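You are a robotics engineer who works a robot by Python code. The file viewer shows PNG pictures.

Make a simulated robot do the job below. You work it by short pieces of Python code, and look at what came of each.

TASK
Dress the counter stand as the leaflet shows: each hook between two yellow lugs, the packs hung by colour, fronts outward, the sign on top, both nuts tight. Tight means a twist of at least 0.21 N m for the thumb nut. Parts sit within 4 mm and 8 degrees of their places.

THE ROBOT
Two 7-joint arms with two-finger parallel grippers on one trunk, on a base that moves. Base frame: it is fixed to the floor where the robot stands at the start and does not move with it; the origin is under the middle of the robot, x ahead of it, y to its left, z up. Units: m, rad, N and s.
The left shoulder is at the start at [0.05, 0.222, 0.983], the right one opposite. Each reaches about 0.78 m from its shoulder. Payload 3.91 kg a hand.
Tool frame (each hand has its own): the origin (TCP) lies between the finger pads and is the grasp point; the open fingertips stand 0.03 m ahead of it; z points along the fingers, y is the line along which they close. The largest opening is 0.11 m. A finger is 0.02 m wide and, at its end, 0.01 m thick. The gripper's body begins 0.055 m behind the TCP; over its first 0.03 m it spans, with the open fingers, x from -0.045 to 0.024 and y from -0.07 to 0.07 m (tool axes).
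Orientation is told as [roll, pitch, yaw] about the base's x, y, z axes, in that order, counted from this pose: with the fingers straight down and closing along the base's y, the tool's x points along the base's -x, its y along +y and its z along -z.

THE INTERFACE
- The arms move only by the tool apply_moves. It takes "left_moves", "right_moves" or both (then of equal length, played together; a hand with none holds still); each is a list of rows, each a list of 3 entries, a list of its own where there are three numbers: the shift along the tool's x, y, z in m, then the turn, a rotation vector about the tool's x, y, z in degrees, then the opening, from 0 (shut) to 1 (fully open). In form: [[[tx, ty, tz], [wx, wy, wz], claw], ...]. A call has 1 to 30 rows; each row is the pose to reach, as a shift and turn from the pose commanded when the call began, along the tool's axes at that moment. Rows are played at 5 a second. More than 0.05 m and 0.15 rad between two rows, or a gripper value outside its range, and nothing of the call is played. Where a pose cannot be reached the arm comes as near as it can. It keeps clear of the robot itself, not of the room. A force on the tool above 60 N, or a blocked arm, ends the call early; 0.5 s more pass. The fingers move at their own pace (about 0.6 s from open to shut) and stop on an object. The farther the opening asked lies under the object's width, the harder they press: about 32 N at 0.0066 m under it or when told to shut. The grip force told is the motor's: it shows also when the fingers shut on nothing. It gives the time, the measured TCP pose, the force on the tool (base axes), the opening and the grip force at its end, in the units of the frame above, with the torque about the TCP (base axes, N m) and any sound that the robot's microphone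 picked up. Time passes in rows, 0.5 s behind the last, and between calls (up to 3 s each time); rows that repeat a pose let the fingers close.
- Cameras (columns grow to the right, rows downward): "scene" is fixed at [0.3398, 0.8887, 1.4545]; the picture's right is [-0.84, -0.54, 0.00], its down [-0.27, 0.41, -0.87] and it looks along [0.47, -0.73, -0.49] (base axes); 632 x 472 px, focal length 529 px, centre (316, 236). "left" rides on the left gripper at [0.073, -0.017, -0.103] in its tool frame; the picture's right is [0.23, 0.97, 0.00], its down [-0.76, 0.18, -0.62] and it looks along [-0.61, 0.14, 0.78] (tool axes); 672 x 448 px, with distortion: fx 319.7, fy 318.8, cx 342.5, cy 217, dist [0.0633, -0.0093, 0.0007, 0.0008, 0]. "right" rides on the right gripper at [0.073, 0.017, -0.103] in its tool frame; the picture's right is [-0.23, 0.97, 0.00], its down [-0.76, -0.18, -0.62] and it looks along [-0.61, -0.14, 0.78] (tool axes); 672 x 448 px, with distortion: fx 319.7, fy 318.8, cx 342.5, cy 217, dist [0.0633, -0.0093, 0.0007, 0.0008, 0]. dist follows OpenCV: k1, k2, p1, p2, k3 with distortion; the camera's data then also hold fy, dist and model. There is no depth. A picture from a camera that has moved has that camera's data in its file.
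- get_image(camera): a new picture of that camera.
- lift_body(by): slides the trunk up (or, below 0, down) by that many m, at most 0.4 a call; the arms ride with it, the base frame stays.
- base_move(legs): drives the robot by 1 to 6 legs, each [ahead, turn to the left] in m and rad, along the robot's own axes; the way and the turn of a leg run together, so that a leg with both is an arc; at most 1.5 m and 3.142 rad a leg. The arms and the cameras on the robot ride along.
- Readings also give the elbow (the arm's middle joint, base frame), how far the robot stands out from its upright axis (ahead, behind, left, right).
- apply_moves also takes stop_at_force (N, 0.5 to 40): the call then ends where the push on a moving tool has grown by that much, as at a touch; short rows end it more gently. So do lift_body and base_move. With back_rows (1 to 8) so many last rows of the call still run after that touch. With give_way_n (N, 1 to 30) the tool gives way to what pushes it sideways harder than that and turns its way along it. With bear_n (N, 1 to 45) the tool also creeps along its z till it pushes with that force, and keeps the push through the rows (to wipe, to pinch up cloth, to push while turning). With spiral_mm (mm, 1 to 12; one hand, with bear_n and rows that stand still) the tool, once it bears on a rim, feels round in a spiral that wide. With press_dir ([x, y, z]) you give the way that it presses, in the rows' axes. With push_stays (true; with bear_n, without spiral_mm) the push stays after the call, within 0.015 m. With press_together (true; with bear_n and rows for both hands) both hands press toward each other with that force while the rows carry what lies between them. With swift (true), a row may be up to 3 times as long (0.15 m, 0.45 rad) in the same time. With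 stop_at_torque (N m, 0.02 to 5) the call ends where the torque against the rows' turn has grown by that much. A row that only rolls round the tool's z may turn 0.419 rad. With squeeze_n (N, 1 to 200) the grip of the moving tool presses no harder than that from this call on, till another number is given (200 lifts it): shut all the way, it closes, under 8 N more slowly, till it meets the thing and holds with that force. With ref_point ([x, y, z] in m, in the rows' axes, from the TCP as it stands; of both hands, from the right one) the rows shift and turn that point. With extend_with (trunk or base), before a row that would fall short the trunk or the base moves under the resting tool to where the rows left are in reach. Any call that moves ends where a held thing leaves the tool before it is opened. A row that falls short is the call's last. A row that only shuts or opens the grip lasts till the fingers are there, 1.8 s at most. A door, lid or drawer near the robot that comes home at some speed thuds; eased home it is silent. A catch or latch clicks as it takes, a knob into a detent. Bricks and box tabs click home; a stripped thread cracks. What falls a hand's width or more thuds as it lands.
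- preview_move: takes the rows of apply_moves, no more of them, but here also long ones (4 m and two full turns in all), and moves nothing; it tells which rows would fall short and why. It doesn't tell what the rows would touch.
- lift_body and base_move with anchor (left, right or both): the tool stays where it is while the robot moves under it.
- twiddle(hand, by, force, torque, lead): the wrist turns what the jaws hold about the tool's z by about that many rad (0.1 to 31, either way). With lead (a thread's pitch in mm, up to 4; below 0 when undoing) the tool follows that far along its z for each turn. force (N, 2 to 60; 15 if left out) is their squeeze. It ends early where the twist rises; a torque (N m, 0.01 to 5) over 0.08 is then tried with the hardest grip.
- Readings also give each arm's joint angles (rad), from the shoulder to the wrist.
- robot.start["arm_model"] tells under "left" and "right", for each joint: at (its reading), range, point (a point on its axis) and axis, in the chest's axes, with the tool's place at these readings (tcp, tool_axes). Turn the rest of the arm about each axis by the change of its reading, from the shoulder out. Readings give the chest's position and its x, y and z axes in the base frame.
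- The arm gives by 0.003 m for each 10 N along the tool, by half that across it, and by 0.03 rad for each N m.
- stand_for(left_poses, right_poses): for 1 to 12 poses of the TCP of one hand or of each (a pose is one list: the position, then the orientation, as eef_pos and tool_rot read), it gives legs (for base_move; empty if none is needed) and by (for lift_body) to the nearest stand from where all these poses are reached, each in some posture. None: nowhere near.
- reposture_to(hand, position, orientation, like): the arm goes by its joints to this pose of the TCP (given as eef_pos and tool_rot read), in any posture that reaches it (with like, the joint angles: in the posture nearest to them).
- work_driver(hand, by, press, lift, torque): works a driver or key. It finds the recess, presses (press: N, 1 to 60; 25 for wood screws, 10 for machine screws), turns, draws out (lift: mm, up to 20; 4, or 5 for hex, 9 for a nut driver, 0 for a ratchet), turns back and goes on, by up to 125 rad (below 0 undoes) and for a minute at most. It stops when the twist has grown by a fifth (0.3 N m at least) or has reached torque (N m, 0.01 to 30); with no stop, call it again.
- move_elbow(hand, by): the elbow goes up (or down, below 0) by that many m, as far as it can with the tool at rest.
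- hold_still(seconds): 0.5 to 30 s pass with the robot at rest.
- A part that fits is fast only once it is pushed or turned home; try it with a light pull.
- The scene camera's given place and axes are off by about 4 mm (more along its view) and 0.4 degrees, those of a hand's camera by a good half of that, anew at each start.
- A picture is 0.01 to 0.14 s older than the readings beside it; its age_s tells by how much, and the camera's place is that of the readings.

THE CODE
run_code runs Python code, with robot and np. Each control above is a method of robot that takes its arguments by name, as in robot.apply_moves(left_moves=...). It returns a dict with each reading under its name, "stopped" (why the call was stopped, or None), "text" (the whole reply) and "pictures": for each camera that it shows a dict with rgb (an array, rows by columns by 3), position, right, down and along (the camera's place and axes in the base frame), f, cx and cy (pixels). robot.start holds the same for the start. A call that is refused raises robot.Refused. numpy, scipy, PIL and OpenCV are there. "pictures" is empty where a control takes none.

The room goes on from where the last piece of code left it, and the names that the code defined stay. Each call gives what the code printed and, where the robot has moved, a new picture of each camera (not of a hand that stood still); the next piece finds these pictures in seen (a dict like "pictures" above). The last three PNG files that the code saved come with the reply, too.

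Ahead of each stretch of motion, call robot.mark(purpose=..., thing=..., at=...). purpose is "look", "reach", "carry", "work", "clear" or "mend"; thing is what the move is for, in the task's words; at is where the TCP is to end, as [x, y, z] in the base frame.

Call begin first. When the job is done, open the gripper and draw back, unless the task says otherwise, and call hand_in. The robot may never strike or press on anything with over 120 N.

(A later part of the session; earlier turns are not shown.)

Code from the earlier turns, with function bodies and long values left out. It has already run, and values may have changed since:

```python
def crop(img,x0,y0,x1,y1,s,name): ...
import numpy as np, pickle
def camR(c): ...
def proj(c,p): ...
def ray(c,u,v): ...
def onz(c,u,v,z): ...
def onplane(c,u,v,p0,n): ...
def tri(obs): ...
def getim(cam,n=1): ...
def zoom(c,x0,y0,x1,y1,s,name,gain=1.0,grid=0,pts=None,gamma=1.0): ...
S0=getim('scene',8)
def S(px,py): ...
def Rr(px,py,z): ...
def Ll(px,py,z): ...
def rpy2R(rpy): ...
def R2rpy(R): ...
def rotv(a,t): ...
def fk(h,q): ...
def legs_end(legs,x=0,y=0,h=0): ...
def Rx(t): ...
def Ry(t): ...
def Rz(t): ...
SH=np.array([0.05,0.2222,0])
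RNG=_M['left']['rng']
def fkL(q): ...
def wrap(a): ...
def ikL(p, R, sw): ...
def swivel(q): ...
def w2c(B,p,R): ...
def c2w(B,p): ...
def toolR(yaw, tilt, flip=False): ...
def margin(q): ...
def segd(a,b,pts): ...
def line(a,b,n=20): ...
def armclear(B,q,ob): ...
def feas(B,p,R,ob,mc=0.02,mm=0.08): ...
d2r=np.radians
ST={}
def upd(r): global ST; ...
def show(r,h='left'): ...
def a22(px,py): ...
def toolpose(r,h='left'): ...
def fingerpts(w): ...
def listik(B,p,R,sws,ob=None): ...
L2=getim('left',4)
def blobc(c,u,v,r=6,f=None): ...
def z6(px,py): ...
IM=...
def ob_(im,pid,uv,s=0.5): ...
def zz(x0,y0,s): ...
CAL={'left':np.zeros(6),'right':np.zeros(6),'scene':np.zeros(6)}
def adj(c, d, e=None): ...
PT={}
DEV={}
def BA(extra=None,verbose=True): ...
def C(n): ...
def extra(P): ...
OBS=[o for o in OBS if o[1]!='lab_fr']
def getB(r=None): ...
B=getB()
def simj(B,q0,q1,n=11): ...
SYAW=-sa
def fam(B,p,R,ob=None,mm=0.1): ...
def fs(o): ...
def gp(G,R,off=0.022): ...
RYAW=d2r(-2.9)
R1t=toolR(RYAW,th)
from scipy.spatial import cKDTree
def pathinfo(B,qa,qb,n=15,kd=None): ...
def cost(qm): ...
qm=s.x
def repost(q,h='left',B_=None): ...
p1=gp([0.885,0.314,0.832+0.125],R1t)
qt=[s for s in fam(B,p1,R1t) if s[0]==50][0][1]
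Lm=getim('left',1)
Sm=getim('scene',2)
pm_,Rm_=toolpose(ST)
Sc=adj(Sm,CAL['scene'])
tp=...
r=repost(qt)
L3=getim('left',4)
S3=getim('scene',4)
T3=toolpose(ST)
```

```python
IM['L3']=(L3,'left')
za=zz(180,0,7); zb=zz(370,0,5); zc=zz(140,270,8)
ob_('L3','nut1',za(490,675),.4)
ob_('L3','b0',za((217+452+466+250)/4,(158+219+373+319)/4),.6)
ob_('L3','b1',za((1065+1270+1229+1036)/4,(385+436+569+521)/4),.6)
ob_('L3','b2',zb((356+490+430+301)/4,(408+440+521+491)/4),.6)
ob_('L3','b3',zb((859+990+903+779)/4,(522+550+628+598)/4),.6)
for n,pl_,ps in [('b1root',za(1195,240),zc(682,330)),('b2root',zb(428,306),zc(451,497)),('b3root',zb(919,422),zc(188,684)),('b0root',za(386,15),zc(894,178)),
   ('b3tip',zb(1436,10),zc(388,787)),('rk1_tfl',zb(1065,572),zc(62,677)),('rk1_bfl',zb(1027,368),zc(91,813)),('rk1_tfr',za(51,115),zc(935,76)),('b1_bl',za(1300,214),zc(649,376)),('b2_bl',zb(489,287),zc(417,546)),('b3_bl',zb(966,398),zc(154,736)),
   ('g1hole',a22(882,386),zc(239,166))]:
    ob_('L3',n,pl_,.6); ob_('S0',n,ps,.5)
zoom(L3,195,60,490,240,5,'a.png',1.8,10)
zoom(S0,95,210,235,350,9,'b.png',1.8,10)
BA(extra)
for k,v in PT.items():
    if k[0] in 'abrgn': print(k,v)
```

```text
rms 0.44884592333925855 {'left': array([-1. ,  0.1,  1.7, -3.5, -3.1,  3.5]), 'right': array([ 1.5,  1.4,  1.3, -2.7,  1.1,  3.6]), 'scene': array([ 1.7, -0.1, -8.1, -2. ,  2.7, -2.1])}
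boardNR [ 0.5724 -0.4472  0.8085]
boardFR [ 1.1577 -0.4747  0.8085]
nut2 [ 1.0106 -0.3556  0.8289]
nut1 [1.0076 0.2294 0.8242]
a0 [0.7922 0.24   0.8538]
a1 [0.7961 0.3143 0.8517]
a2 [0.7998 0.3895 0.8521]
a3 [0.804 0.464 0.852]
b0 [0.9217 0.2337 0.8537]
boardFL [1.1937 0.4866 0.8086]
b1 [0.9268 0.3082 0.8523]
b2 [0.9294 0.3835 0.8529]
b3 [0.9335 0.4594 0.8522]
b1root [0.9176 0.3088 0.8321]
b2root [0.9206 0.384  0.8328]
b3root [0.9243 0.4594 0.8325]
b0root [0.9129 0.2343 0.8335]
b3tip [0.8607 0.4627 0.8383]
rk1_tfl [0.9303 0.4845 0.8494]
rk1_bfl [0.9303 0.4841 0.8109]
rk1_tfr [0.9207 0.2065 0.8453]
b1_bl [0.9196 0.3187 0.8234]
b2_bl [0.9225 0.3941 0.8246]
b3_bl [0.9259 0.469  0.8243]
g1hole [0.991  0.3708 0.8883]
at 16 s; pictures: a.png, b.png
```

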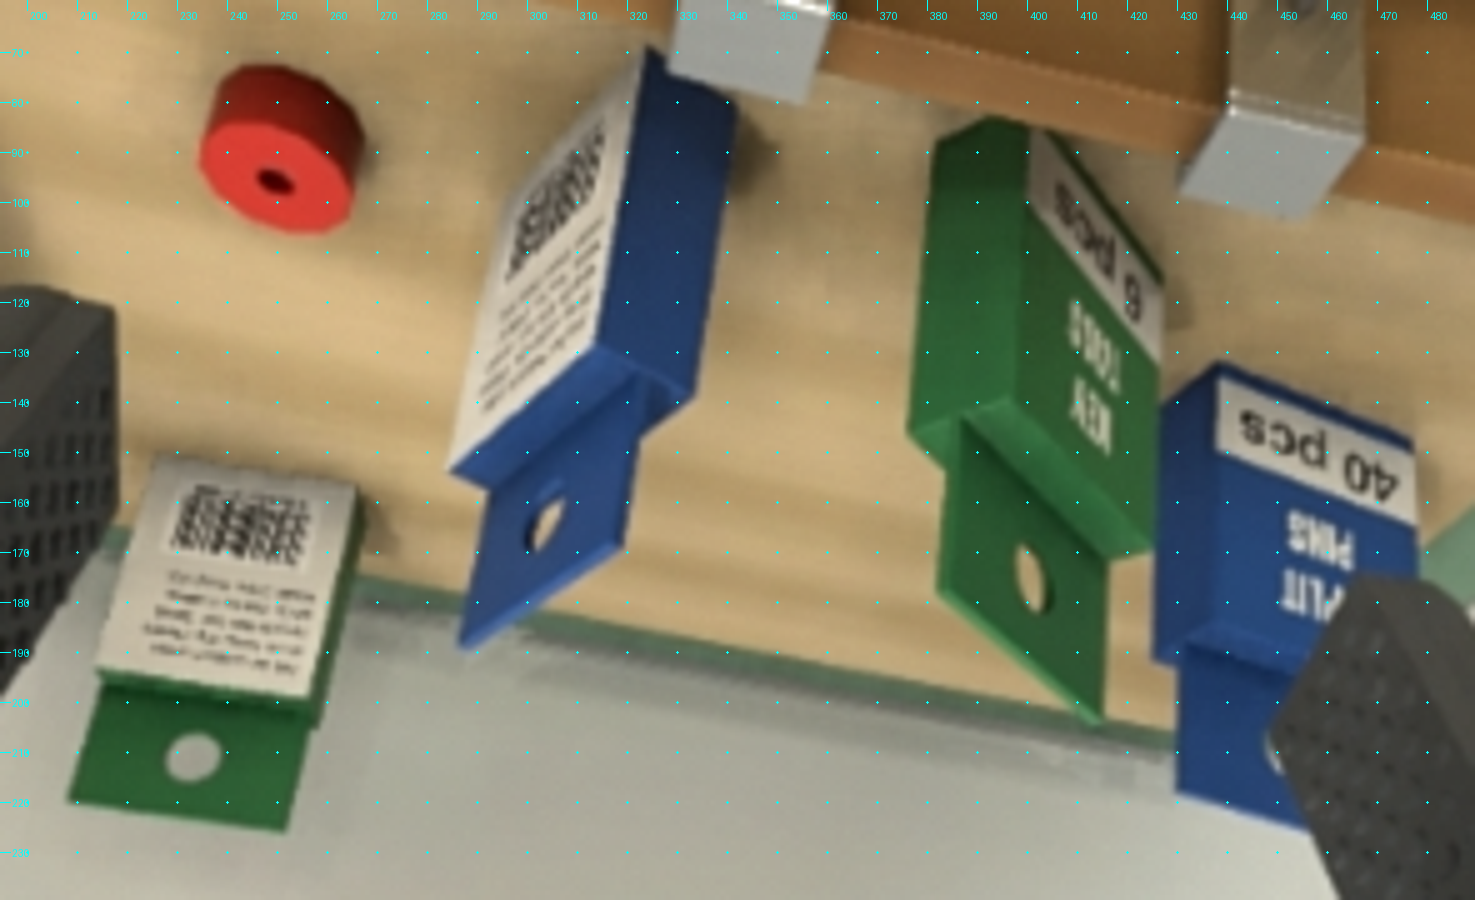

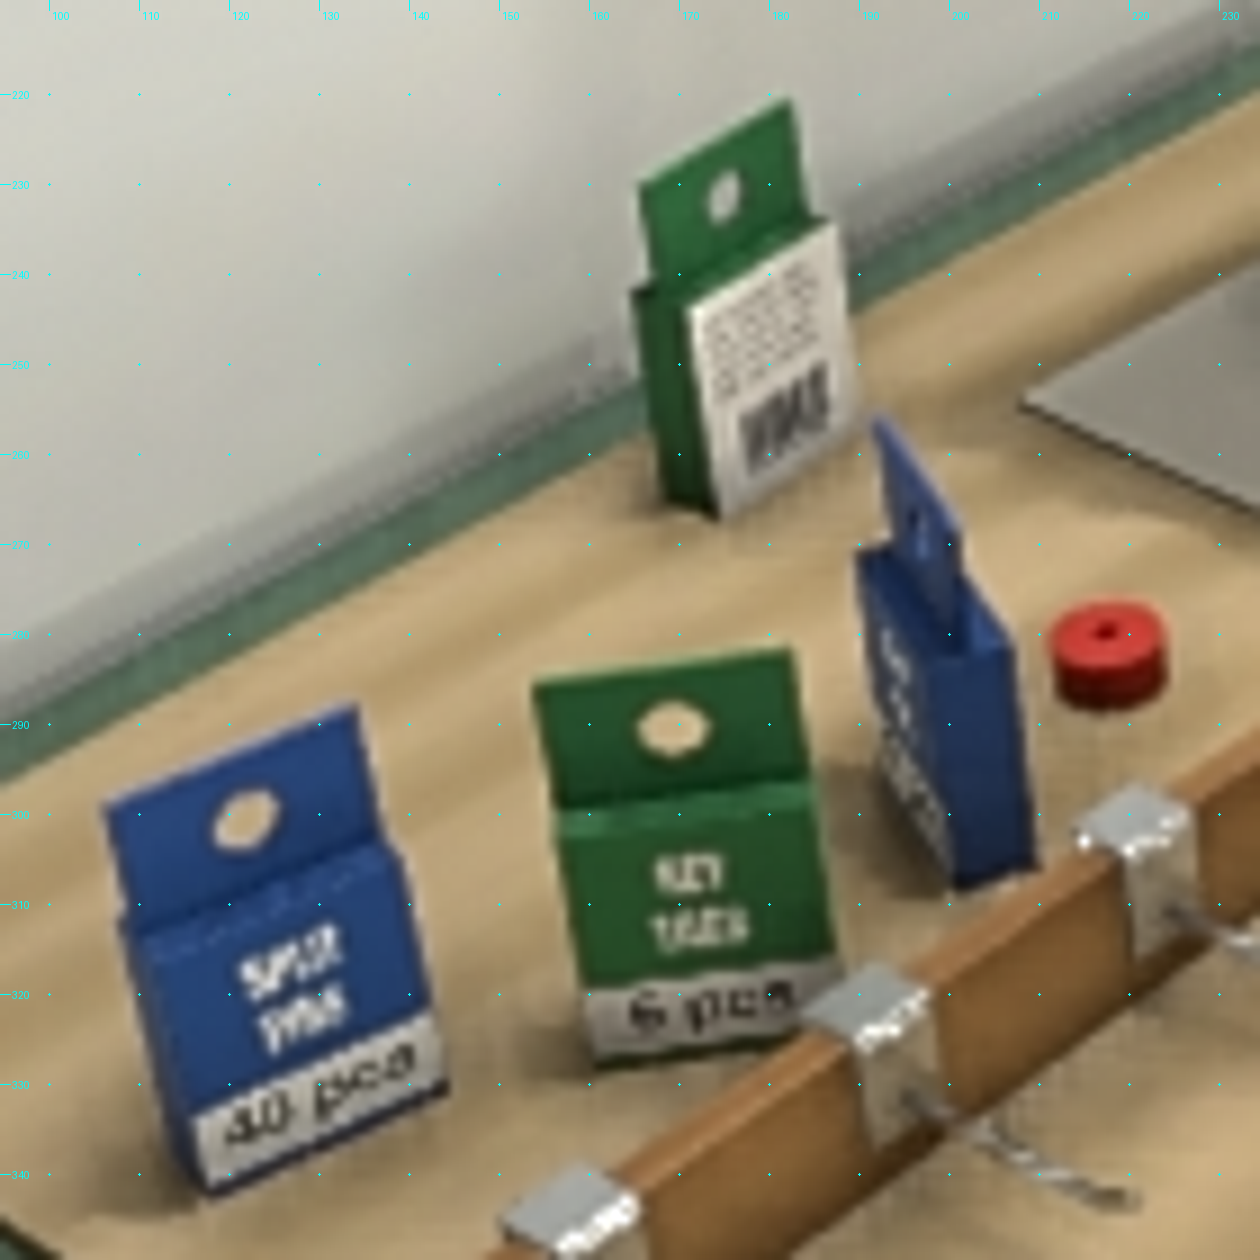

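```python
za2=zz(195,60,5); zb2=zz(95,210,9)
for n,pl_,ps in [('g2_l',(286,832),(639,185)),('g2_r',(67,801),(793,99)),('g2hole',(193,757),(724,196)),('bl2_far',(460,650),(875,416)),('bl2_near',(621,546),(957,525)),('g1_far',(1101,724),(532,684)),('g1_near',(938,595),(792,646)),('bl1_r',(1176,793),(357,703))]:
    ob_('L3',n,za2(*pl_),.5); ob_('S0',n,zb2(*ps),.5)
BA(extra)
for k in ('g2_l','g2_r','g2hole','bl2_far','bl2_near','g1_far','g1_near','bl1_r','g1hole','b1','b2','b3','b1root','b3root','b3tip','rk1_tfl','rk1_bfl'): print(k,PT[k])
c=C('L3'); zt_=0.8525
for nm,z_,pp in [('b0',za,[(217,158),(452,219),(466,373),(250,319)]),('b1',za,[(1065,385),(1270,436),(1229,569),(1036,521)]),('b2',zb,[(356,408),(490,440),(430,521),(301,491)])]:
    q=np.array([onz(c,*z_(*p),zt_) for p in pp])@Rz(RYAW); print(nm,q[:,:2].T)
for p in [(600,263),(600,357),(900,340),(900,428),(1350,464),(1350,543)]: print(onz(c,*za(*p),0.8492)@Rz(RYAW))
for p in [(630,479),(630,536),(1065,572),(1003,616)]: print(onz(c,*zb(*p),0.8492)@Rz(RYAW))
# prong of b3 in its own vertical plane
n=Rz(RYAW)@[0,1,0]
for p in [(919,422),(1100,263),(1200,176),(1310,80),(1370,44),(1436,10)]: print('prong',(onplane(c,*zb(*p),PT['b3root'],n)-PT['b3'])@Rz(RYAW))
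# bar
c=C('L2'); z5=zz(300,0,5)
zoom(L2,420,0,560,130,10,'a.png',3,10)
```

```text
rms 0.43739034950757616 {'left': array([-0.9,  0. ,  1.8, -3.5, -3.1,  3.2]), 'right': array([ 1.5,  1.3,  1.3, -2.7,  1.2,  3.5]), 'scene': array([ 2.1, -0.5, -8.1, -2.4,  2.5, -2.2])}
g2_l [1.1449 0.2325 0.9035]
g2_r [1.1461 0.1805 0.9035]
g2hole [1.1466 0.2061 0.8873]
bl2_far [1.0243 0.2767 0.9033]
bl2_near [0.9752 0.3021 0.9047]
g1_far [1.0078 0.3902 0.9047]
g1_near [0.9742 0.3516 0.904 ]
bl1_r [1.032  0.4139 0.9047]
g1hole [0.9908 0.3708 0.8883]
b1 [0.9266 0.3083 0.8524]
b2 [0.9293 0.3835 0.8529]
b3 [0.9334 0.4593 0.8521]
b1root [0.9174 0.3088 0.8322]
b3root [0.9241 0.4593 0.8325]
b3tip [0.8606 0.4626 0.8383]
rk1_tfl [0.9302 0.4844 0.8493]
rk1_bfl [0.9302 0.484  0.8109]
b0 [[0.9021 0.9017 0.9181 0.9185]
 [0.27   0.2897 0.2895 0.2699]]
b1 [[0.9019 0.9017 0.9183 0.9183]
 [0.345  0.3645 0.3646 0.3448]]
b2 [[0.9013 0.9013 0.9174 0.9174]
 [0.4204 0.4399 0.4404 0.4203]]
[0.905  0.3018 0.8492]
[0.9154 0.3015 0.8492]
[0.9047 0.3293 0.8492]
[0.9145 0.3303 0.8492]
[0.9055 0.3732 0.8492]
[0.9147 0.3759 0.8492]
[0.9053 0.4637 0.8492]
[0.9151 0.4707 0.8492]
[0.9044 0.5308 0.8492]
[0.9145 0.5308 0.8492]
prong [-0.0092 -0.0004 -0.0196]
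prong [-0.0367 -0.0004 -0.0192]
prong [-0.0493 -0.0004 -0.019 ]
prong [-0.0615 -0.0004 -0.0188]
prong [-0.0672 -0.0004 -0.0166]
prong [-0.0728 -0.0004 -0.0138]
at 16 s; pictures: a.png
```

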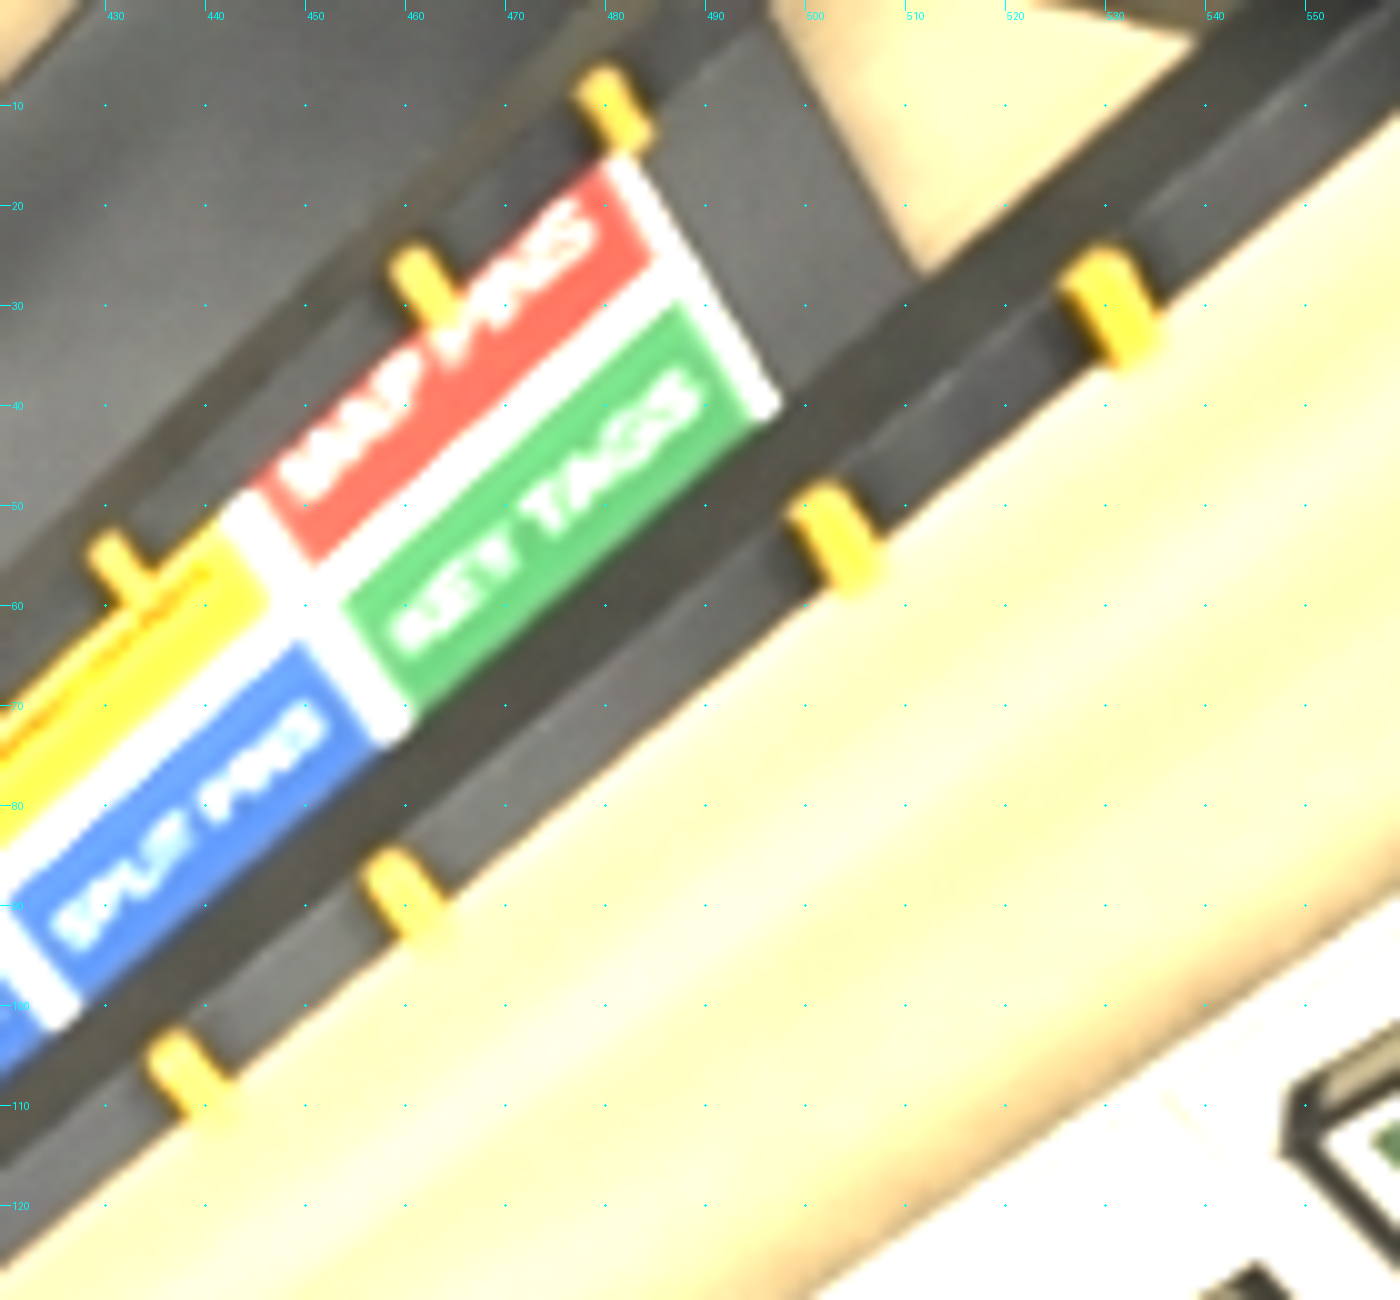

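```python
ZT=0.8092; ZP=0.904
cS=C('S0'); zc3=zz(260,230,5)
tabs={'y1':(zc3(287,116),zc3(377,169)),'r2':(zc3(349,235),zc3(428,300)),'y2':(zc3(436,458),zc3(505,382)),'r1':(zc3(102,745),zc3(233,840)),'b1':(zb2(104,805),zb2(357,703))}
TAB={k:[onz(cS,*p,ZP) for p in v] for k,v in tabs.items()}
TAB['g2']=[PT['g2_l'],PT['g2_r']]; TAB['b2']=[PT['bl2_far'],PT['bl2_near']]; TAB['g1']=[PT['g1_far'],PT['g1_near']]
# rough front direction from the pictures
fr={'y1':[0,-1],'r2':[-.5,-1],'y2':[-1,0],'r1':[0,1],'b1':[-1,.4],'g2':[1,0],'b2':[.4,1],'g1':[-1,1]}
PACK={}
for k,(a,b) in TAB.items():
    m=(a+b)/2; d=(b-a)[:2]; n=np.array([-d[1],d[0]]); n*=np.sign(n@fr[k])
    PACK[k]=(m[0],m[1],np.arctan2(n[1],n[0])); print(k,np.round(m,4),'len %.4f'%np.linalg.norm(d),'front %.1f'%np.degrees(PACK[k][2]))
# body dims from b2 in L3
c=C('L3'); x,y,a=PACK['b2']; Rp=Rz(a)
for zb_ in (0.872,0.874):
    print([np.round((onz(c,*za2(*p),zb_)-[x,y,0])@Rp,4) for p in [(448,469),(597,346),(695,398),(645,368)]])
print([np.round((onz(c,*za2(*p),ZT)-[x,y,0])@Rp,4) for p in [(647,47),(738,105)]])
x,y,a=PACK['g2']; Rp=Rz(a)
for p in [(165,757),(221,757),(195,733),(191,782),(100,668),(309,698),(157,458),(357,487)]:
    off=0.0015 if p[1]>720 else 0.009
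    print(np.round((onplane(c,*za2(*p),np.array([x,y,0])-off*Rp[:,0],Rp[:,0])-[x,y,0])@Rp,4))
def boxpts(c,h,R=np.eye(3),step=0.006):
    g=[np.linspace(-h[i],h[i],max(2,int(2*h[i]/step)+2)) for i in range(3)]
    P_=np.array(np.meshgrid(*g,indexing='ij')).reshape(3,-1).T
    P_=P_[np.any(np.abs(P_)>=np.array(h)-1e-9,1)]
    return P_@R.T+c
def packpts(x,y,a,z0=ZT): return np.vstack([boxpts([x,y,z0+.032],[.009,.026,.032],Rz(a)),boxpts([x,y,z0+.08],[.0015,.026,.015],Rz(a))])
```

```text
y1 [0.7961 0.1398 0.904 ] len 0.0523 front -105.4
r2 [0.7334 0.2013 0.904 ] len 0.0496 front -113.5
y2 [0.6639 0.2628 0.904 ] len 0.0485 front -179.2
r1 [0.6534 0.4565 0.904 ] len 0.0523 front 79.8
b1 [1.039  0.4387 0.904 ] len 0.0518 front 164.2
g2 [1.1455 0.2065 0.9035] len 0.0520 front 1.3
b2 [0.9997 0.2894 0.904 ] len 0.0553 front 62.7
g1 [0.991  0.3709 0.9043] len 0.0512 front 139.0
[array([-0.0106, -0.0236,  0.872 ]), array([-0.0091,  0.0266,  0.872 ]), array([0.0097, 0.0265, 0.872 ]), array([-0.0006,  0.0273,  0.872 ])]
[array([-0.0117, -0.0205,  0.874 ]), array([-0.0103,  0.0291,  0.874 ]), array([0.0083, 0.029 , 0.874 ]), array([-0.0019,  0.0298,  0.874 ])]
[array([-0.0087,  0.0252,  0.8092]), array([0.0103, 0.0255, 0.8092])]
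[-0.0015 -0.0061  0.8892]
[-0.0015  0.0068  0.8871]
[-0.0015 -0.0007  0.8818]
[-0.0015  0.0014  0.8947]
[-0.009  -0.0243  0.8715]
[-0.009   0.0258  0.8709]
[-0.009  -0.0252  0.8109]
[-0.009   0.0255  0.8096]
at 16 s; pictures: none, as the robot has not moved
```

```python
SC=(PT['u0']+PT['u7'])/2; SC[2]=0; RS=Rz(SYAW)
ZLO,ZUP=0.9602,1.101   # bar tops (first estimate)
SLOT=[0.108,0.036,-0.036,-0.108]
def sp(x,y,z): return SC+RS@[x,y,0]+[0,0,z]
def hookpts(c,yaw):
    R=Rz(yaw)
    return np.vstack([boxpts(c-[0,0,.014],[.0085,.01,.014],R),line(c+R@[.008,0,-.0195],c+R@[.061,0,-.0195],14),line(c+R@[.061,0,-.0195],c+R@[.074,0,-.0135],5)])
HK={k:PT[k].copy() for k in('a0','a1','a2','a3','b0','b1','b2','b3')}
for k in HK: HK[k][2]=0.8524
WORLD={}
WORLD['frame']=np.vstack([boxpts(sp(0,s*.159,.961),[.01,.01,.147],RS) for s in(1,-1)]+[boxpts(sp(0,0,z-.011),[.005,.15,.013],RS) for z in(ZLO,ZUP)]+[line(sp(0,s*.159,1.1),sp(0,s*.159,1.124),6) for s in(1,-1)])
WORLD['base']=boxpts(sp(.048,0,.813),[.07,.17,.004],RS,0.012)
WORLD['leaf']=np.vstack([line([.921+t*.15,.165-t*.01,.81+t*.27],[.893+t*.15,-.255-t*.01,.81+t*.27],50) for t in np.linspace(0,1,35)])
for k,v in PACK.items(): WORLD['P'+k]=packpts(*v)
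for k,v in HK.items(): WORLD['H'+k]=hookpts(v,RYAW+np.pi)
for k in 'ab': WORLD['rail'+k]=boxpts((HK[k+'1']+HK[k+'2'])/2-[0,0,.023],[.005,.14,.02],Rz(RYAW))
WORLD['nut1']=boxpts(PT['nut1']-[0,0,.007],[.013,.013,.007]); WORLD['nut2']=boxpts(np.array([1.012,-.356,.817]),[.013,.013,.007])
def handboxes(w,h='left'):
    s=-1 if h=='left' else 1
    b=[]
    for k in(1,-1):
        b.append(([0,k*(w/2+.005),.0175],[.0105,.005,.0125])); b.append(([0,k*(w/2+.009),-.025],[.012,.009,.03]))
    b+=[([0,0,-.083],[.025,max(.062,w/2+.018),.028]),([-.035,0,-.09],[.011,.025,.035]),([0,0,-.165],[.038,.038,.055]),([.08,s*.018,-.112],[.02,.018,.02]),([.048,s*.01,-.125],[.02,.012,.012])]
    return np.array([x[0] for x in b]),np.array([x[1] for x in b])
PARTN=['tip+','fin+','tip-','fin-','housing','box','wrist','cam','stalk']
def handclear(p,R,w,skip=(),h='left',table=True):
    cs,hs=handboxes(w,h); best=(9,None,None)
    for k,P_ in WORLD.items():
        if k in skip: continue
        P_=P_[np.sum((P_-p)**2,1)<0.11]
        if not len(P_): continue
        q=(P_-p)@R
        d=np.linalg.norm(np.clip(np.abs(q[:,None]-cs)-hs,0,None),axis=2).min(0); i=d.argmin()
        if d[i]<best[0]: best=(round(float(d[i]),4),k,PARTN[i])
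    if table:
        zl=(cs@R[2]-hs@np.abs(R[2]))+p[2]-ZT; i=zl.argmin()
        if zl[i]<best[0]: best=(round(float(zl[i]),4),'table',PARTN[i])
    return best
def armclear2(B,q,skip=()):
    p,R,E,W,R3,R4,R5=fkL(q); S=c2w(B,SH);E=c2w(B,E);W=c2w(B,W); best=(9,None,None)
    for k,P_ in WORLD.items():
        if k in skip: continue
        for nm,a,b,r_ in(('upper',S,E,.058),('fore',E,W,.048),('elbow',E,E+1e-6,.072)):
            d=segd(a,b,P_)-r_
            if d<best[0]: best=(round(float(d),4),k,nm)
    return best
def hookgrip(c,yaw,th,g,lean=0,off=0.022):
    # c: clip top centre, yaw: direction of the prong
    Rh=Rz(yaw); G=c+Rh@[g,0,-.0195]; R=Rh@Rx(lean)@toolR(np.pi,th,True)
    return G-off*R[:,2],R
def fam(B,p,R,mm=0.1,s6=1,sws=range(0,150,5)):
    pc,Rc=w2c(B,p,R); o=[]
    for sw in sws:
        for q in ikL(pc,Rc,d2r(sw)):
            m=np.minimum(q-RNG[:,0],RNG[:,1]-q)
            if q[0]>0 and q[2]<0 and q[5]*s6>0 and m.min()>mm: o.append((sw,q,None))
    return o
for th_ in(35,40):
  for k in('b0','b1','b2','b3'):
    p,R=hookgrip(HK[k],RYAW+np.pi,d2r(th_),.04); print(th_,k,handclear(p,R,.025,['H'+k],table=False),handclear(p,R,.025,['H'+k]),fs(fam(B,p,R)),fs(fam(B,p+[0,0,.08],R)))
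  for i,y in enumerate(SLOT):
    for dz in(0,.035):
        p,R=hookgrip(sp(0,y,ZLO+.003+dz),SYAW,d2r(th_),.04); f=fam(B,p,R)
        print('  slot',i,dz,handclear(p,R,.025),fs(f),[(s[0],armclear2(B,s[1])[0]) for s in f[:8:2]])
```

```text
35 b0 (0.0172, 'Ha0', 'box') (0.0111, 'table', 'tip+') 20..80 0..75
35 b1 (0.0172, 'Ha1', 'box') (0.0111, 'table', 'tip+') 0..75 0..65
35 b2 (0.0172, 'Ha2', 'box') (0.0111, 'table', 'tip+') 40..70 0..60
35 b3 (0.0172, 'Ha3', 'box') (0.0111, 'table', 'tip+') 55..105 20..80
  slot 0 0 (0.0186, 'frame', 'cam') 65..115 [(65, 0.0949), (75, 0.0925), (85, 0.0894), (95, 0.0856)]
  slot 0 0.035 (0.0251, 'frame', 'tip+') 65..115 [(65, 0.1065), (75, 0.1033), (85, 0.0992), (95, 0.0941)]
  slot 1 0 (0.0186, 'frame', 'cam') 55..120 [(55, 0.0955), (65, 0.092), (75, 0.0866), (85, 0.0802)]
  slot 1 0.035 (0.027, 'frame', 'tip+') 55..120 [(55, 0.1103), (65, 0.1062), (75, 0.1003), (85, 0.0924)]
  slot 2 0 (0.0186, 'frame', 'cam') 50..125 [(50, 0.083), (60, 0.0758), (70, 0.0681), (80, 0.0576)]
  slot 2 0.035 (0.027, 'frame', 'tip-') 50..125 [(50, 0.101), (60, 0.0936), (70, 0.085), (80, 0.074)]
  slot 3 0 (0.0145, 'frame', 'cam') 45..140 [(45, 0.0235), (55, 0.0158), (65, 0.0076), (75, -0.0011)]
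  slot 3 0.035 (0.0251, 'frame', 'tip-') 45..130 [(45, 0.0471), (55, 0.0386), (65, 0.0293), (75, 0.0193)]
40 b0 (0.0101, 'Ha0', 'box') (0.0101, 'Ha0', 'box') 20..75 20..70
40 b1 (0.0102, 'Ha1', 'box') (0.0102, 'Ha1', 'box') 0..65 0..60
40 b2 (0.0102, 'Ha2', 'box') (0.0102, 'Ha2', 'box') 45..65 0..55
40 b3 (0.0101, 'Ha3', 'box') (0.0101, 'Ha3', 'box') 55..85 25..70
  slot 0 0 (0.0219, 'frame', 'tip+') 60..115 [(60, 0.1024), (70, 0.1007), (80, 0.0982), (90, 0.0951)]
  slot 0 0.035 (0.0251, 'frame', 'tip+') 65..115 [(65, 0.1118), (75, 0.1087), (85, 0.1048), (95, 0.0999)]
  slot 1 0 (0.0219, 'frame', 'tip-') 55..120 [(55, 0.0974), (65, 0.0933), (75, 0.0882), (85, 0.0824)]
  slot 1 0.035 (0.0277, 'frame', 'tip-') 55..115 [(55, 0.1115), (65, 0.1074), (75, 0.1009), (85, 0.0935)]
  slot 2 0 (0.0219, 'frame', 'tip-') 45..125 [(45, 0.0727), (55, 0.0669), (65, 0.0606), (75, 0.0526)]
  slot 2 0.035 (0.0277, 'frame', 'tip-') 50..120 [(50, 0.0905), (60, 0.0833), (70, 0.0748), (80, 0.0647)]
  slot 3 0 (0.0219, 'frame', 'tip-') 40..145 [(40, 0.0006), (50, -0.0032), (60, -0.0072), (70, -0.0113)]
  slot 3 0.035 (0.0251, 'frame', 'tip-') 40..125 [(40, 0.0288), (50, 0.0228), (60, 0.0164), (70, 0.0094)]
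at 16 s; pictures: none, as the robot has not moved
```

```python
TH=d2r(37); GG=0.04
def qnow(h='left'): return np.array(ST[h+'_joint angles'],float)
def jpath(B,qa,qb,w,skip=(),n=21,held=None):
    Rb=Rz(B[2]); a=c2w(B,fkL(qa)[0]); b=c2w(B,fkL(qb)[0]); bh=(9,);ba=(9,);bo=(9,); dev=0; zmin=9; L=0; last=a
    for t in np.linspace(0,1,n):
        q=qa+(qb-qa)*t; p,R=fkL(q)[:2]; P_=c2w(B,p); dev=max(dev,segd(a,b,P_[None])); zmin=min(zmin,P_[2]); L+=np.linalg.norm(P_-last); last=P_
        c=handclear(P_,Rb@R,w,skip)
        if c[0]<bh[0]: bh=c+(round(t,2),)
        c=armclear2(B,q,skip)
        if c[0]<ba[0]: ba=c+(round(t,2),)
        if held is not None:
            c=heldclear(held@(Rb@R).T+P_,skip)
            if c[0]<bo[0]: bo=c+(round(t,2),)
    return dict(hand=bh,arm=ba,held=bo,dev=round(dev,3),sink=round(min(a[2],b[2])-zmin,3),L=round(L,2))
_KD={}
def heldclear(P_,skip=()):
    best=(round(float(P_[:,2].min()-ZT),4),'table')
    for k,v in WORLD.items():
        if k in skip: continue
        if k not in _KD or _KD[k][0] is not v: _KD[k]=(v,cKDTree(v))
        d=_KD[k][1].query(P_)[0].min()
        if d<best[0]: best=(round(float(d),4),k)
    return best
def pick_sw(f,sw): return min(f,key=lambda s:abs(s[0]-sw))[1]
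p,R=hookgrip(HK['b1'],RYAW+np.pi,TH,GG)
pre=p+[0,0,.055]-0.015*R[:,2]
q1=pick_sw(fam(B,pre,R),45); print(q1,qnow()); print(jpath(B,qnow(),q1,0.11)); simj(B,qnow(),q1,6)
```

```text
[ 1.2139  2.3517 -2.1324  1.6891 -2.0645  0.1454  0.8561] [ 1.105  2.405 -1.883  1.672  1.792 -0.421  0.206]
{'hand': (0.0535, 'Hb2', 'tip-', np.float64(0.95)), 'arm': (0.1398, 'Py2', 'fore', np.float64(1.0)), 'held': (9,), 'dev': np.float64(0.048), 'sink': np.float64(-0.0), 'L': np.float64(0.18)}
0.0 tcp [0.874 0.314 0.976] z [ 0.5  -0.02 -0.87] W [0.78 0.32 1.14] E [0.54 0.34 1.31] dev0.00
0.2 tcp [0.899 0.344 0.984] z [ 0.65  0.13 -0.74] W [0.77 0.32 1.13] E [0.54 0.34 1.3 ] dev0.04
0.4 tcp [0.916 0.331 0.991] z [ 0.77  0.06 -0.63] W [0.77 0.32 1.11] E [0.55 0.34 1.29] dev0.05
0.6 tcp [0.909 0.303 0.976] z [ 0.77 -0.08 -0.63] W [0.76 0.32 1.1 ] E [0.55 0.34 1.29] dev0.04
0.8 tcp [0.884 0.293 0.944] z [ 0.67 -0.13 -0.73] W [0.76 0.32 1.08] E [0.55 0.34 1.28] dev0.02
1.0 tcp [0.864 0.311 0.917] z [ 0.6  -0.03 -0.8 ] W [0.75 0.32 1.07] E [0.55 0.34 1.28] dev0.00
at 16 s; pictures: none, as the robot has not moved
```

```python
for s in fam(B,pre,R)[-5:]: print(s[0],np.round(s[1],2))
for s in fam(B,p,R)[-6:]: print(s[0],np.round(s[1],2))
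q1=pick_sw(fam(B,pre,R),55); print(jpath(B,qnow(),q1,0.11))
robot.mark(purpose='reach',thing='hook',at=[float(v) for v in p])
r=repost(q1); show(r)
L4=getim('left',4); T4=toolpose(ST); IM['L4']=(L4,'left')
zoom(L4,0,0,672,320,2.2,'a.png',1.6,50,proj(C('L4'),np.array(list(HK.values()))))
```

```text
40 [ 1.14  2.32 -2.13  1.69 -2.34  0.09  1.19]
45 [ 1.21  2.35 -2.13  1.69 -2.06  0.15  0.86]
50 [ 1.29  2.39 -2.13  1.69 -1.96  0.21  0.69]
55 [ 1.36  2.42 -2.12  1.69 -1.92  0.27  0.59]
60 [ 1.44  2.45 -2.1   1.69 -1.9   0.33  0.52]
45 [ 1.46  2.24 -2.38  1.52 -2.54  0.11  1.28]
50 [ 1.52  2.28 -2.37  1.52 -2.25  0.15  0.93]
55 [ 1.59  2.32 -2.35  1.52 -2.12  0.2   0.72]
60 [ 1.65  2.37 -2.33  1.52 -2.05  0.25  0.59]
65 [ 1.71  2.41 -2.3   1.52 -2.02  0.31  0.49]
70 [ 1.76  2.44 -2.28  1.52 -2.01  0.36  0.41]
{'hand': (0.0535, 'Hb0', 'tip+', np.float64(1.0)), 'arm': (0.1398, 'Py2', 'fore', np.float64(1.0)), 'held': (9,), 'dev': np.float64(0.049), 'sink': np.float64(0.0), 'L': np.float64(0.19)}
stop None | pos [0.8632, 0.3111, 0.9165] rot [0.005, 0.646, 3.097] F [-0.3, 1.0, 0.2] T [0.02, 0.02, 0.02] w 0.1098 0.0 q [1.384, 2.421, -2.129, 1.682, -1.922, 0.269, 0.586] elb [0.529, 0.355, 1.2547]
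at 21 s; pictures: scene, left, a.png
```

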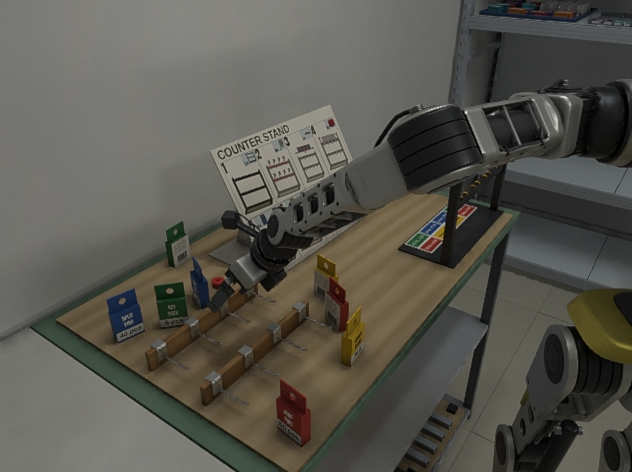

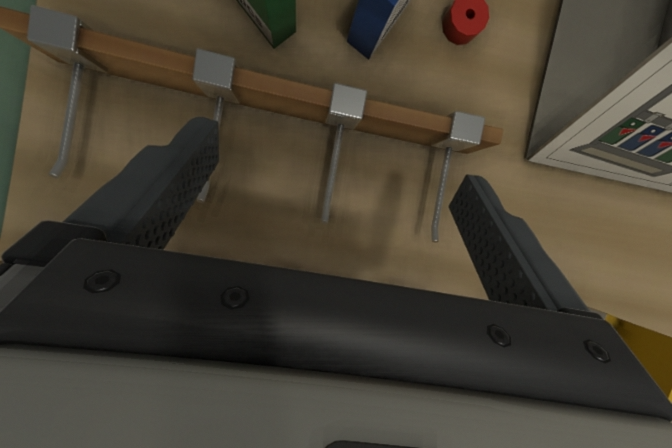

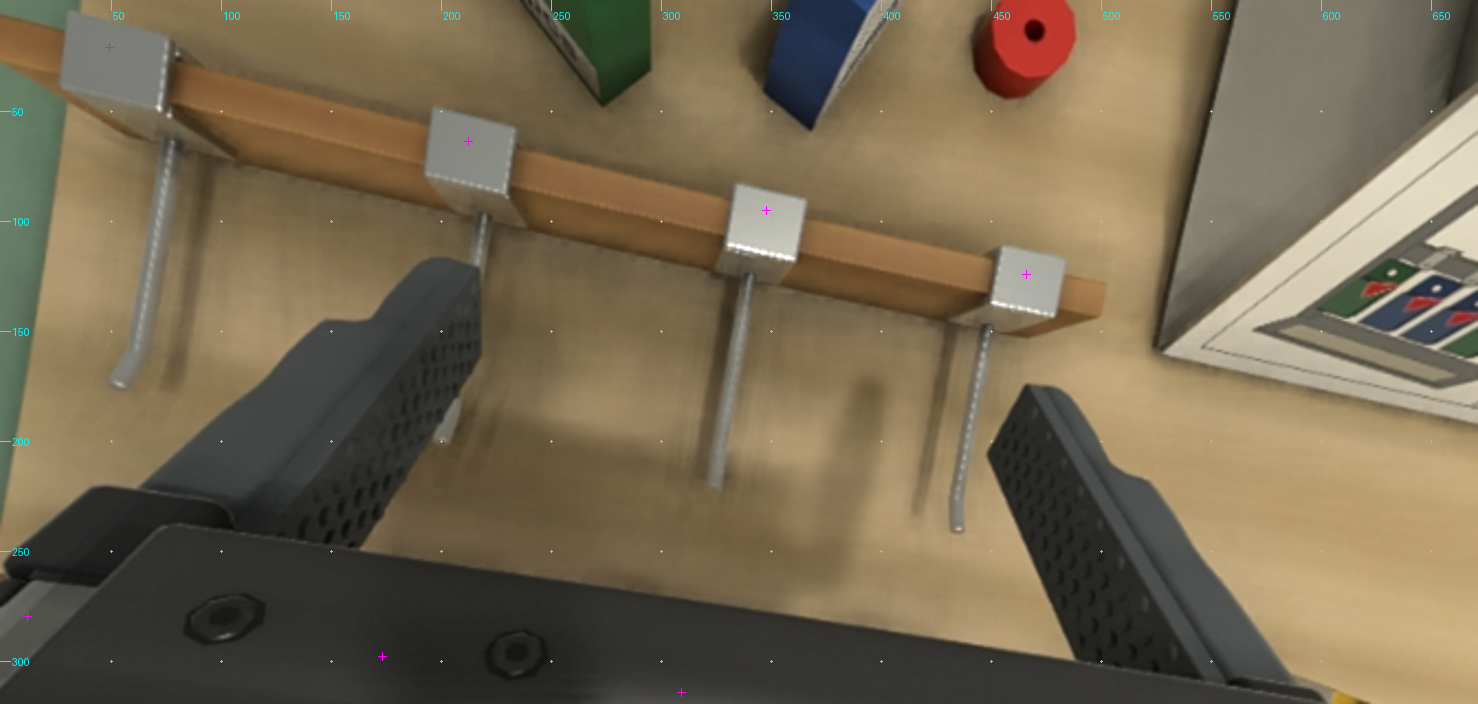

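```python
zoom(L4,10,0,260,200,6,'a.png',1.8,10)
zoom(L4,290,0,550,250,5.5,'b.png',1.8,10)
```

```text
at 21 s; pictures: a.png, b.png
```

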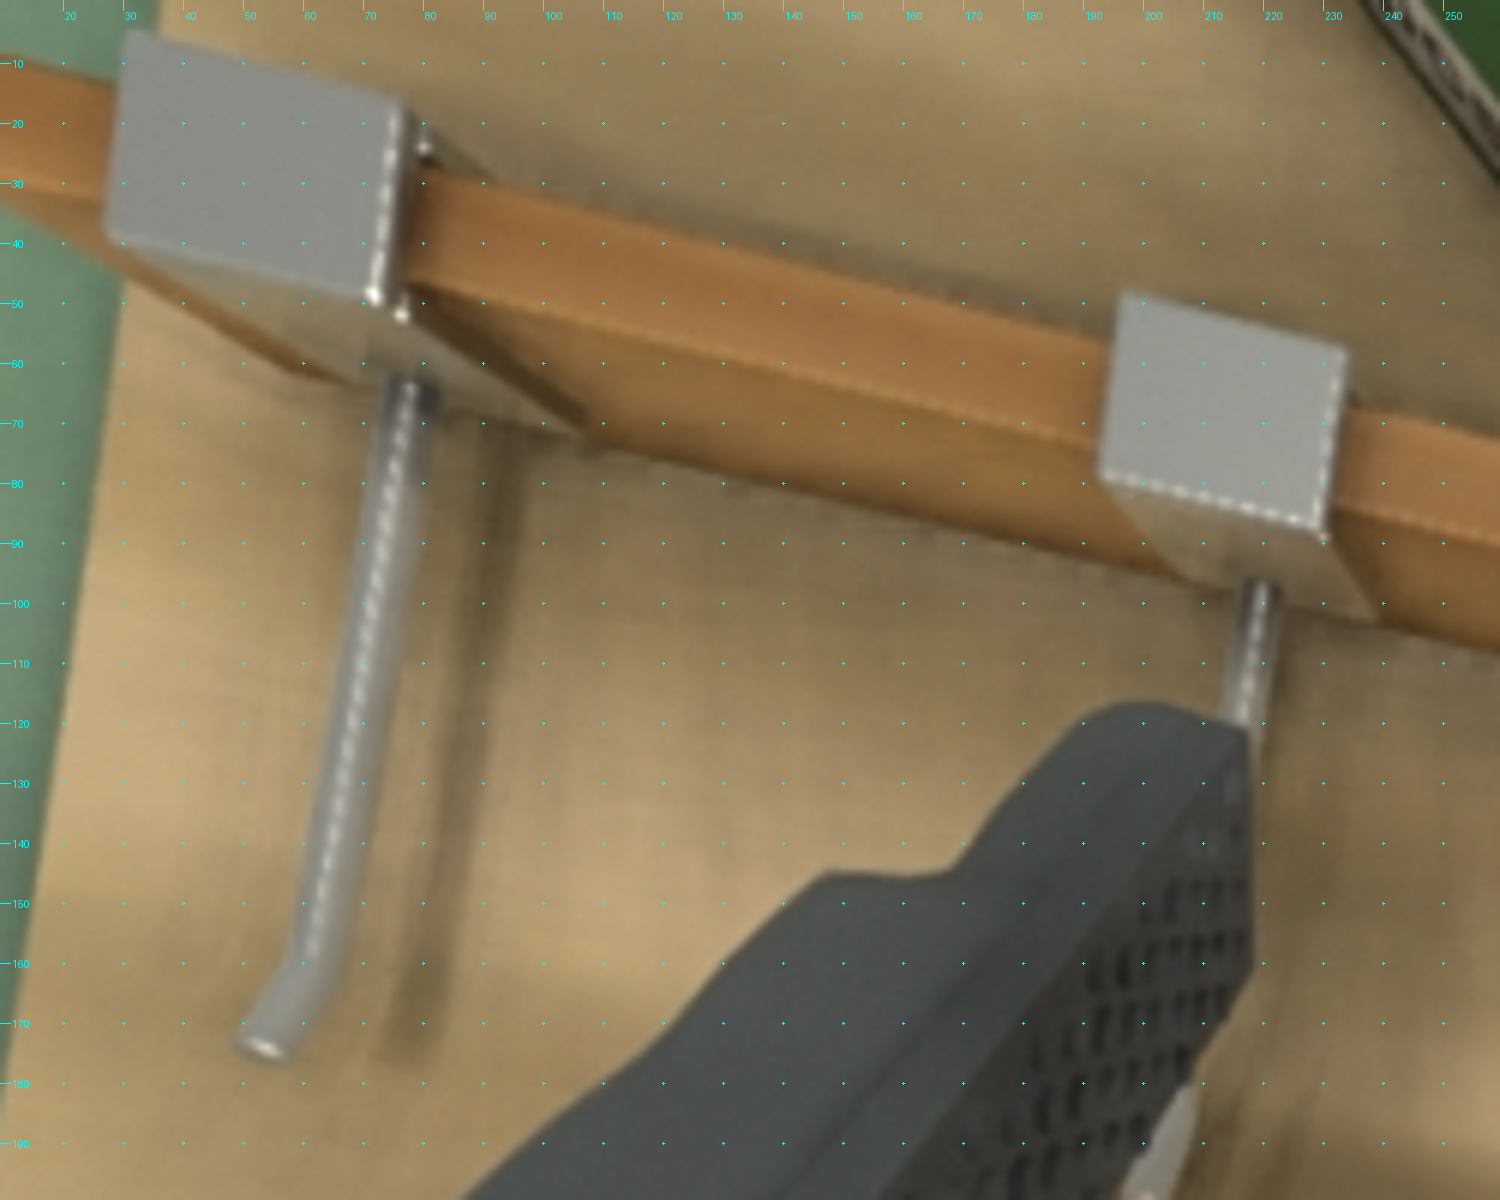

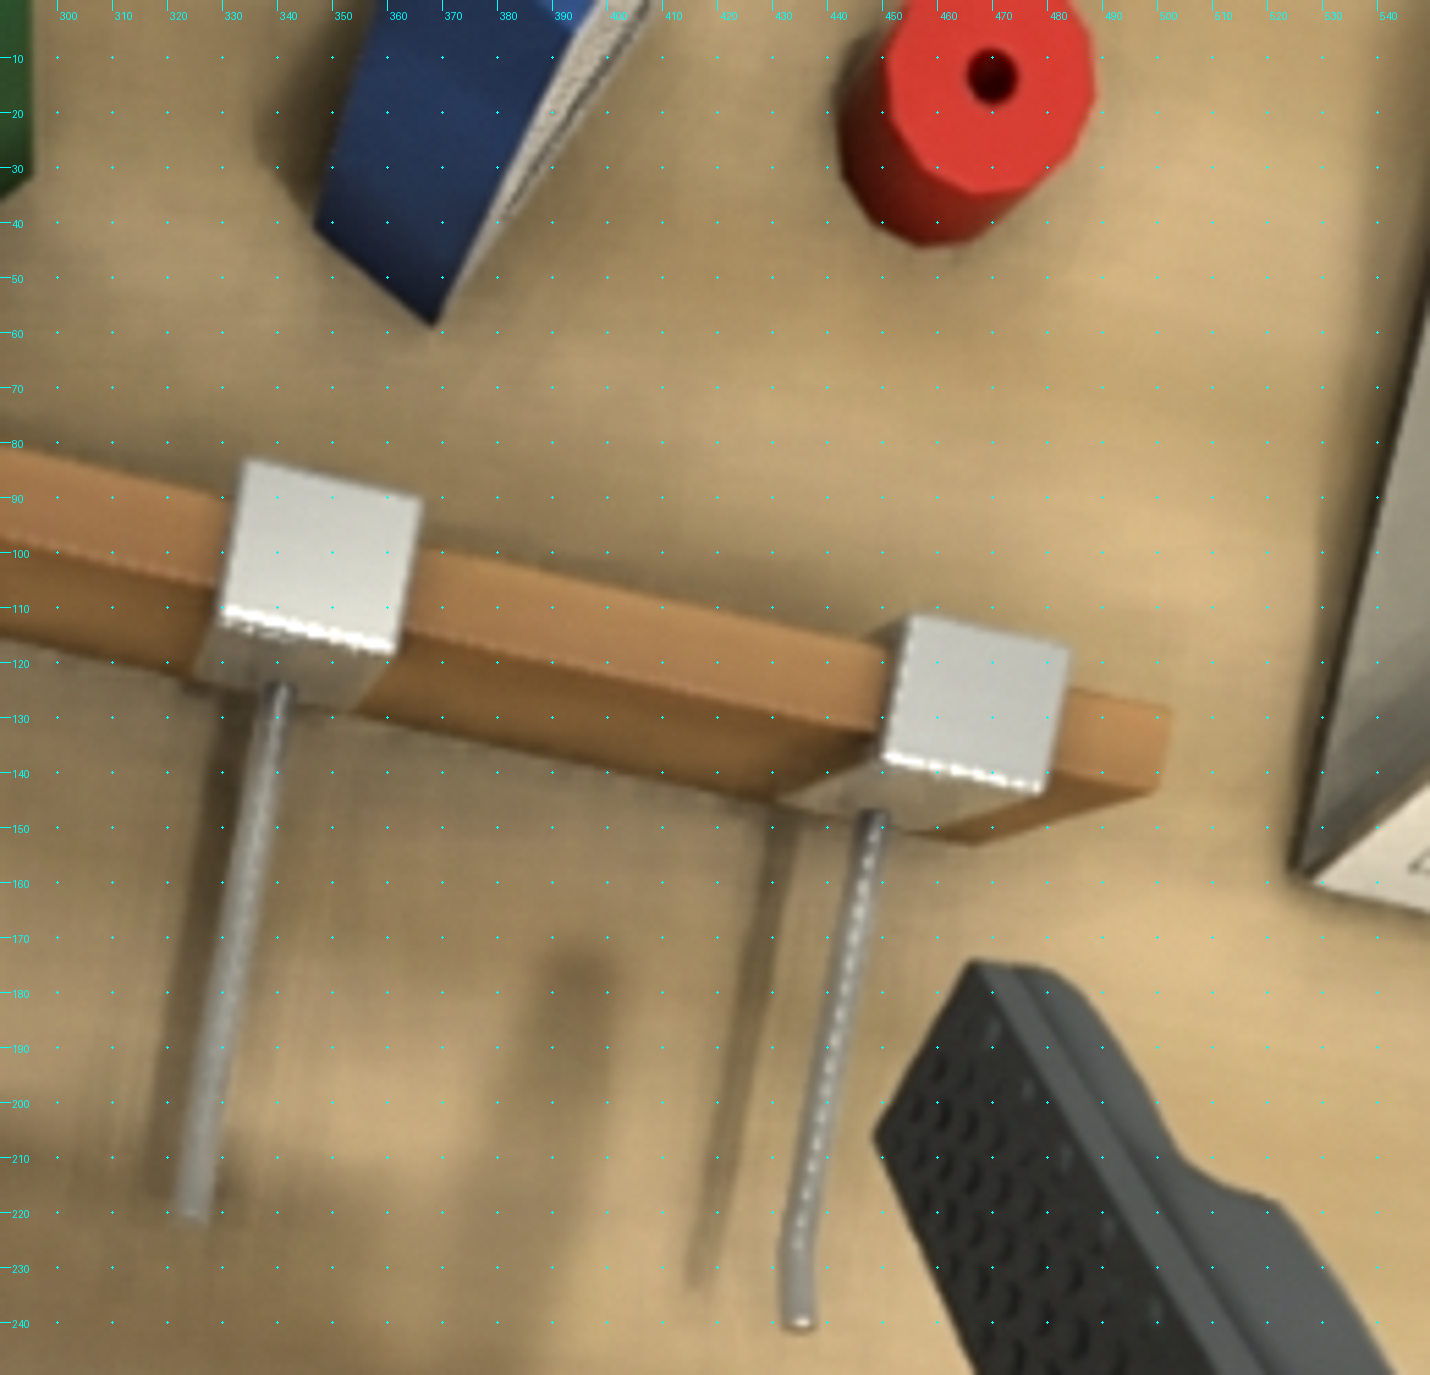

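```python
za=zz(10,0,6); zb=zz(290,0,5.5)
def qc(z,pp):
    a,b,c,d=[z(*p) for p in pp]; t=np.linalg.solve(np.array([c-a,b-d]).T,b-a); return a+t[0]*(c-a)
ob_('L4','b3',qc(za,[(124,29),(404,99),(378,302),(101,235)]),.4)
ob_('L4','b2',qc(za,[(1121,289),(1349,349),(1324,530),(1097,479)]),.4)
ob_('L4','b1',qc(zb,[(245,457),(424,499),(397,655),(217,614)]),.4)
ob_('L4','b0',qc(zb,[(910,613),(1073,649),(1044,793),(880,759)]),.4)
ob_('L4','nut1',zb(992,76),.3); ob_('L4','b3tip',za(261,1049),.6); ob_('L4','rk1_tfr',zb(1158,790),.6); ob_('L4','leafL',zb(1307,881),1.)
ob_('L4','b1root',zb(283,685),.8); ob_('L4','b0root',zb(874,815),.8); ob_('L4','b2root',za(1262,585),.8); ob_('L4','b3root',za(414,385),.8)
OBS=[o for o in OBS if not(o[0]=='S0' and o[1]=='rk1_tfr')]
BA(extra)
for k in ('b0','b1','b2','b3','b1root','b3root','b3tip','nut1','u0','u7','l0','boardNR','boardFL'): print(k,PT[k])
print({k:np.round(v*1000,1) for k,v in DEV.items()})
c=C('L4'); p4,R4=T4
print(R4.T@(L4['position']-p4), camR(L4)@R4)
```

```text
rms 0.44160216356457466 {'left': array([-0.9, -0.7,  1.3, -2.9, -3.1,  2.7]), 'right': array([ 1.7,  0.9,  1.3, -2.3,  0.9,  3.3]), 'scene': array([ 2.7, -0.5, -7.4, -2.5,  3. , -3. ])}
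b0 [0.9205 0.2335 0.8537]
b1 [0.9244 0.3081 0.8532]
b2 [0.9281 0.383  0.8528]
b3 [0.9319 0.4587 0.8523]
b1root [0.9159 0.3084 0.8325]
b3root [0.9229 0.4586 0.8324]
b3tip [0.8595 0.4619 0.8381]
nut1 [1.0051 0.2296 0.8249]
u0 [ 0.6329 -0.152   1.1038]
u7 [ 0.6217 -0.3933  1.1037]
l0 [ 0.6328 -0.152   0.9634]
boardNR [ 0.5714 -0.4464  0.809 ]
boardFL [1.191  0.4863 0.8091]
{'S0': array([-0., -0.,  0., -0.,  0., -0.]), 'L0': array([ 0.,  0., -0., -0.,  0., -0.]), 'R0': array([ 0.2,  0.1,  0. ,  0.1, -0.2,  0.2]), 'L1': array([-0. , -0.4,  0.1, -0.6,  0.2,  0.1]), 'R1': array([ 0.2,  0. , -0.2, -0. , -0.1, -0.4]), 'L2': array([-0. , -0.5, -0.4, -0.2, -0.9, -0.7]), 'R2': array([-0. ,  0.2,  0.2,  0.1, -0.1,  0. ]), 'L3': array([-0.3,  0.6,  0.3,  0.1, -0.1,  0.2]), 'L4': array([ 0.2,  0. , -0. ,  0.1, -0.1,  0.1])}
[ 0.0728 -0.0169 -0.1029] [[ 0.225   0.9743 -0.0027]
 [-0.7628  0.1745 -0.6227]
 [-0.6063  0.1422  0.7825]]
at 21 s; pictures: none, as the robot has not moved
```

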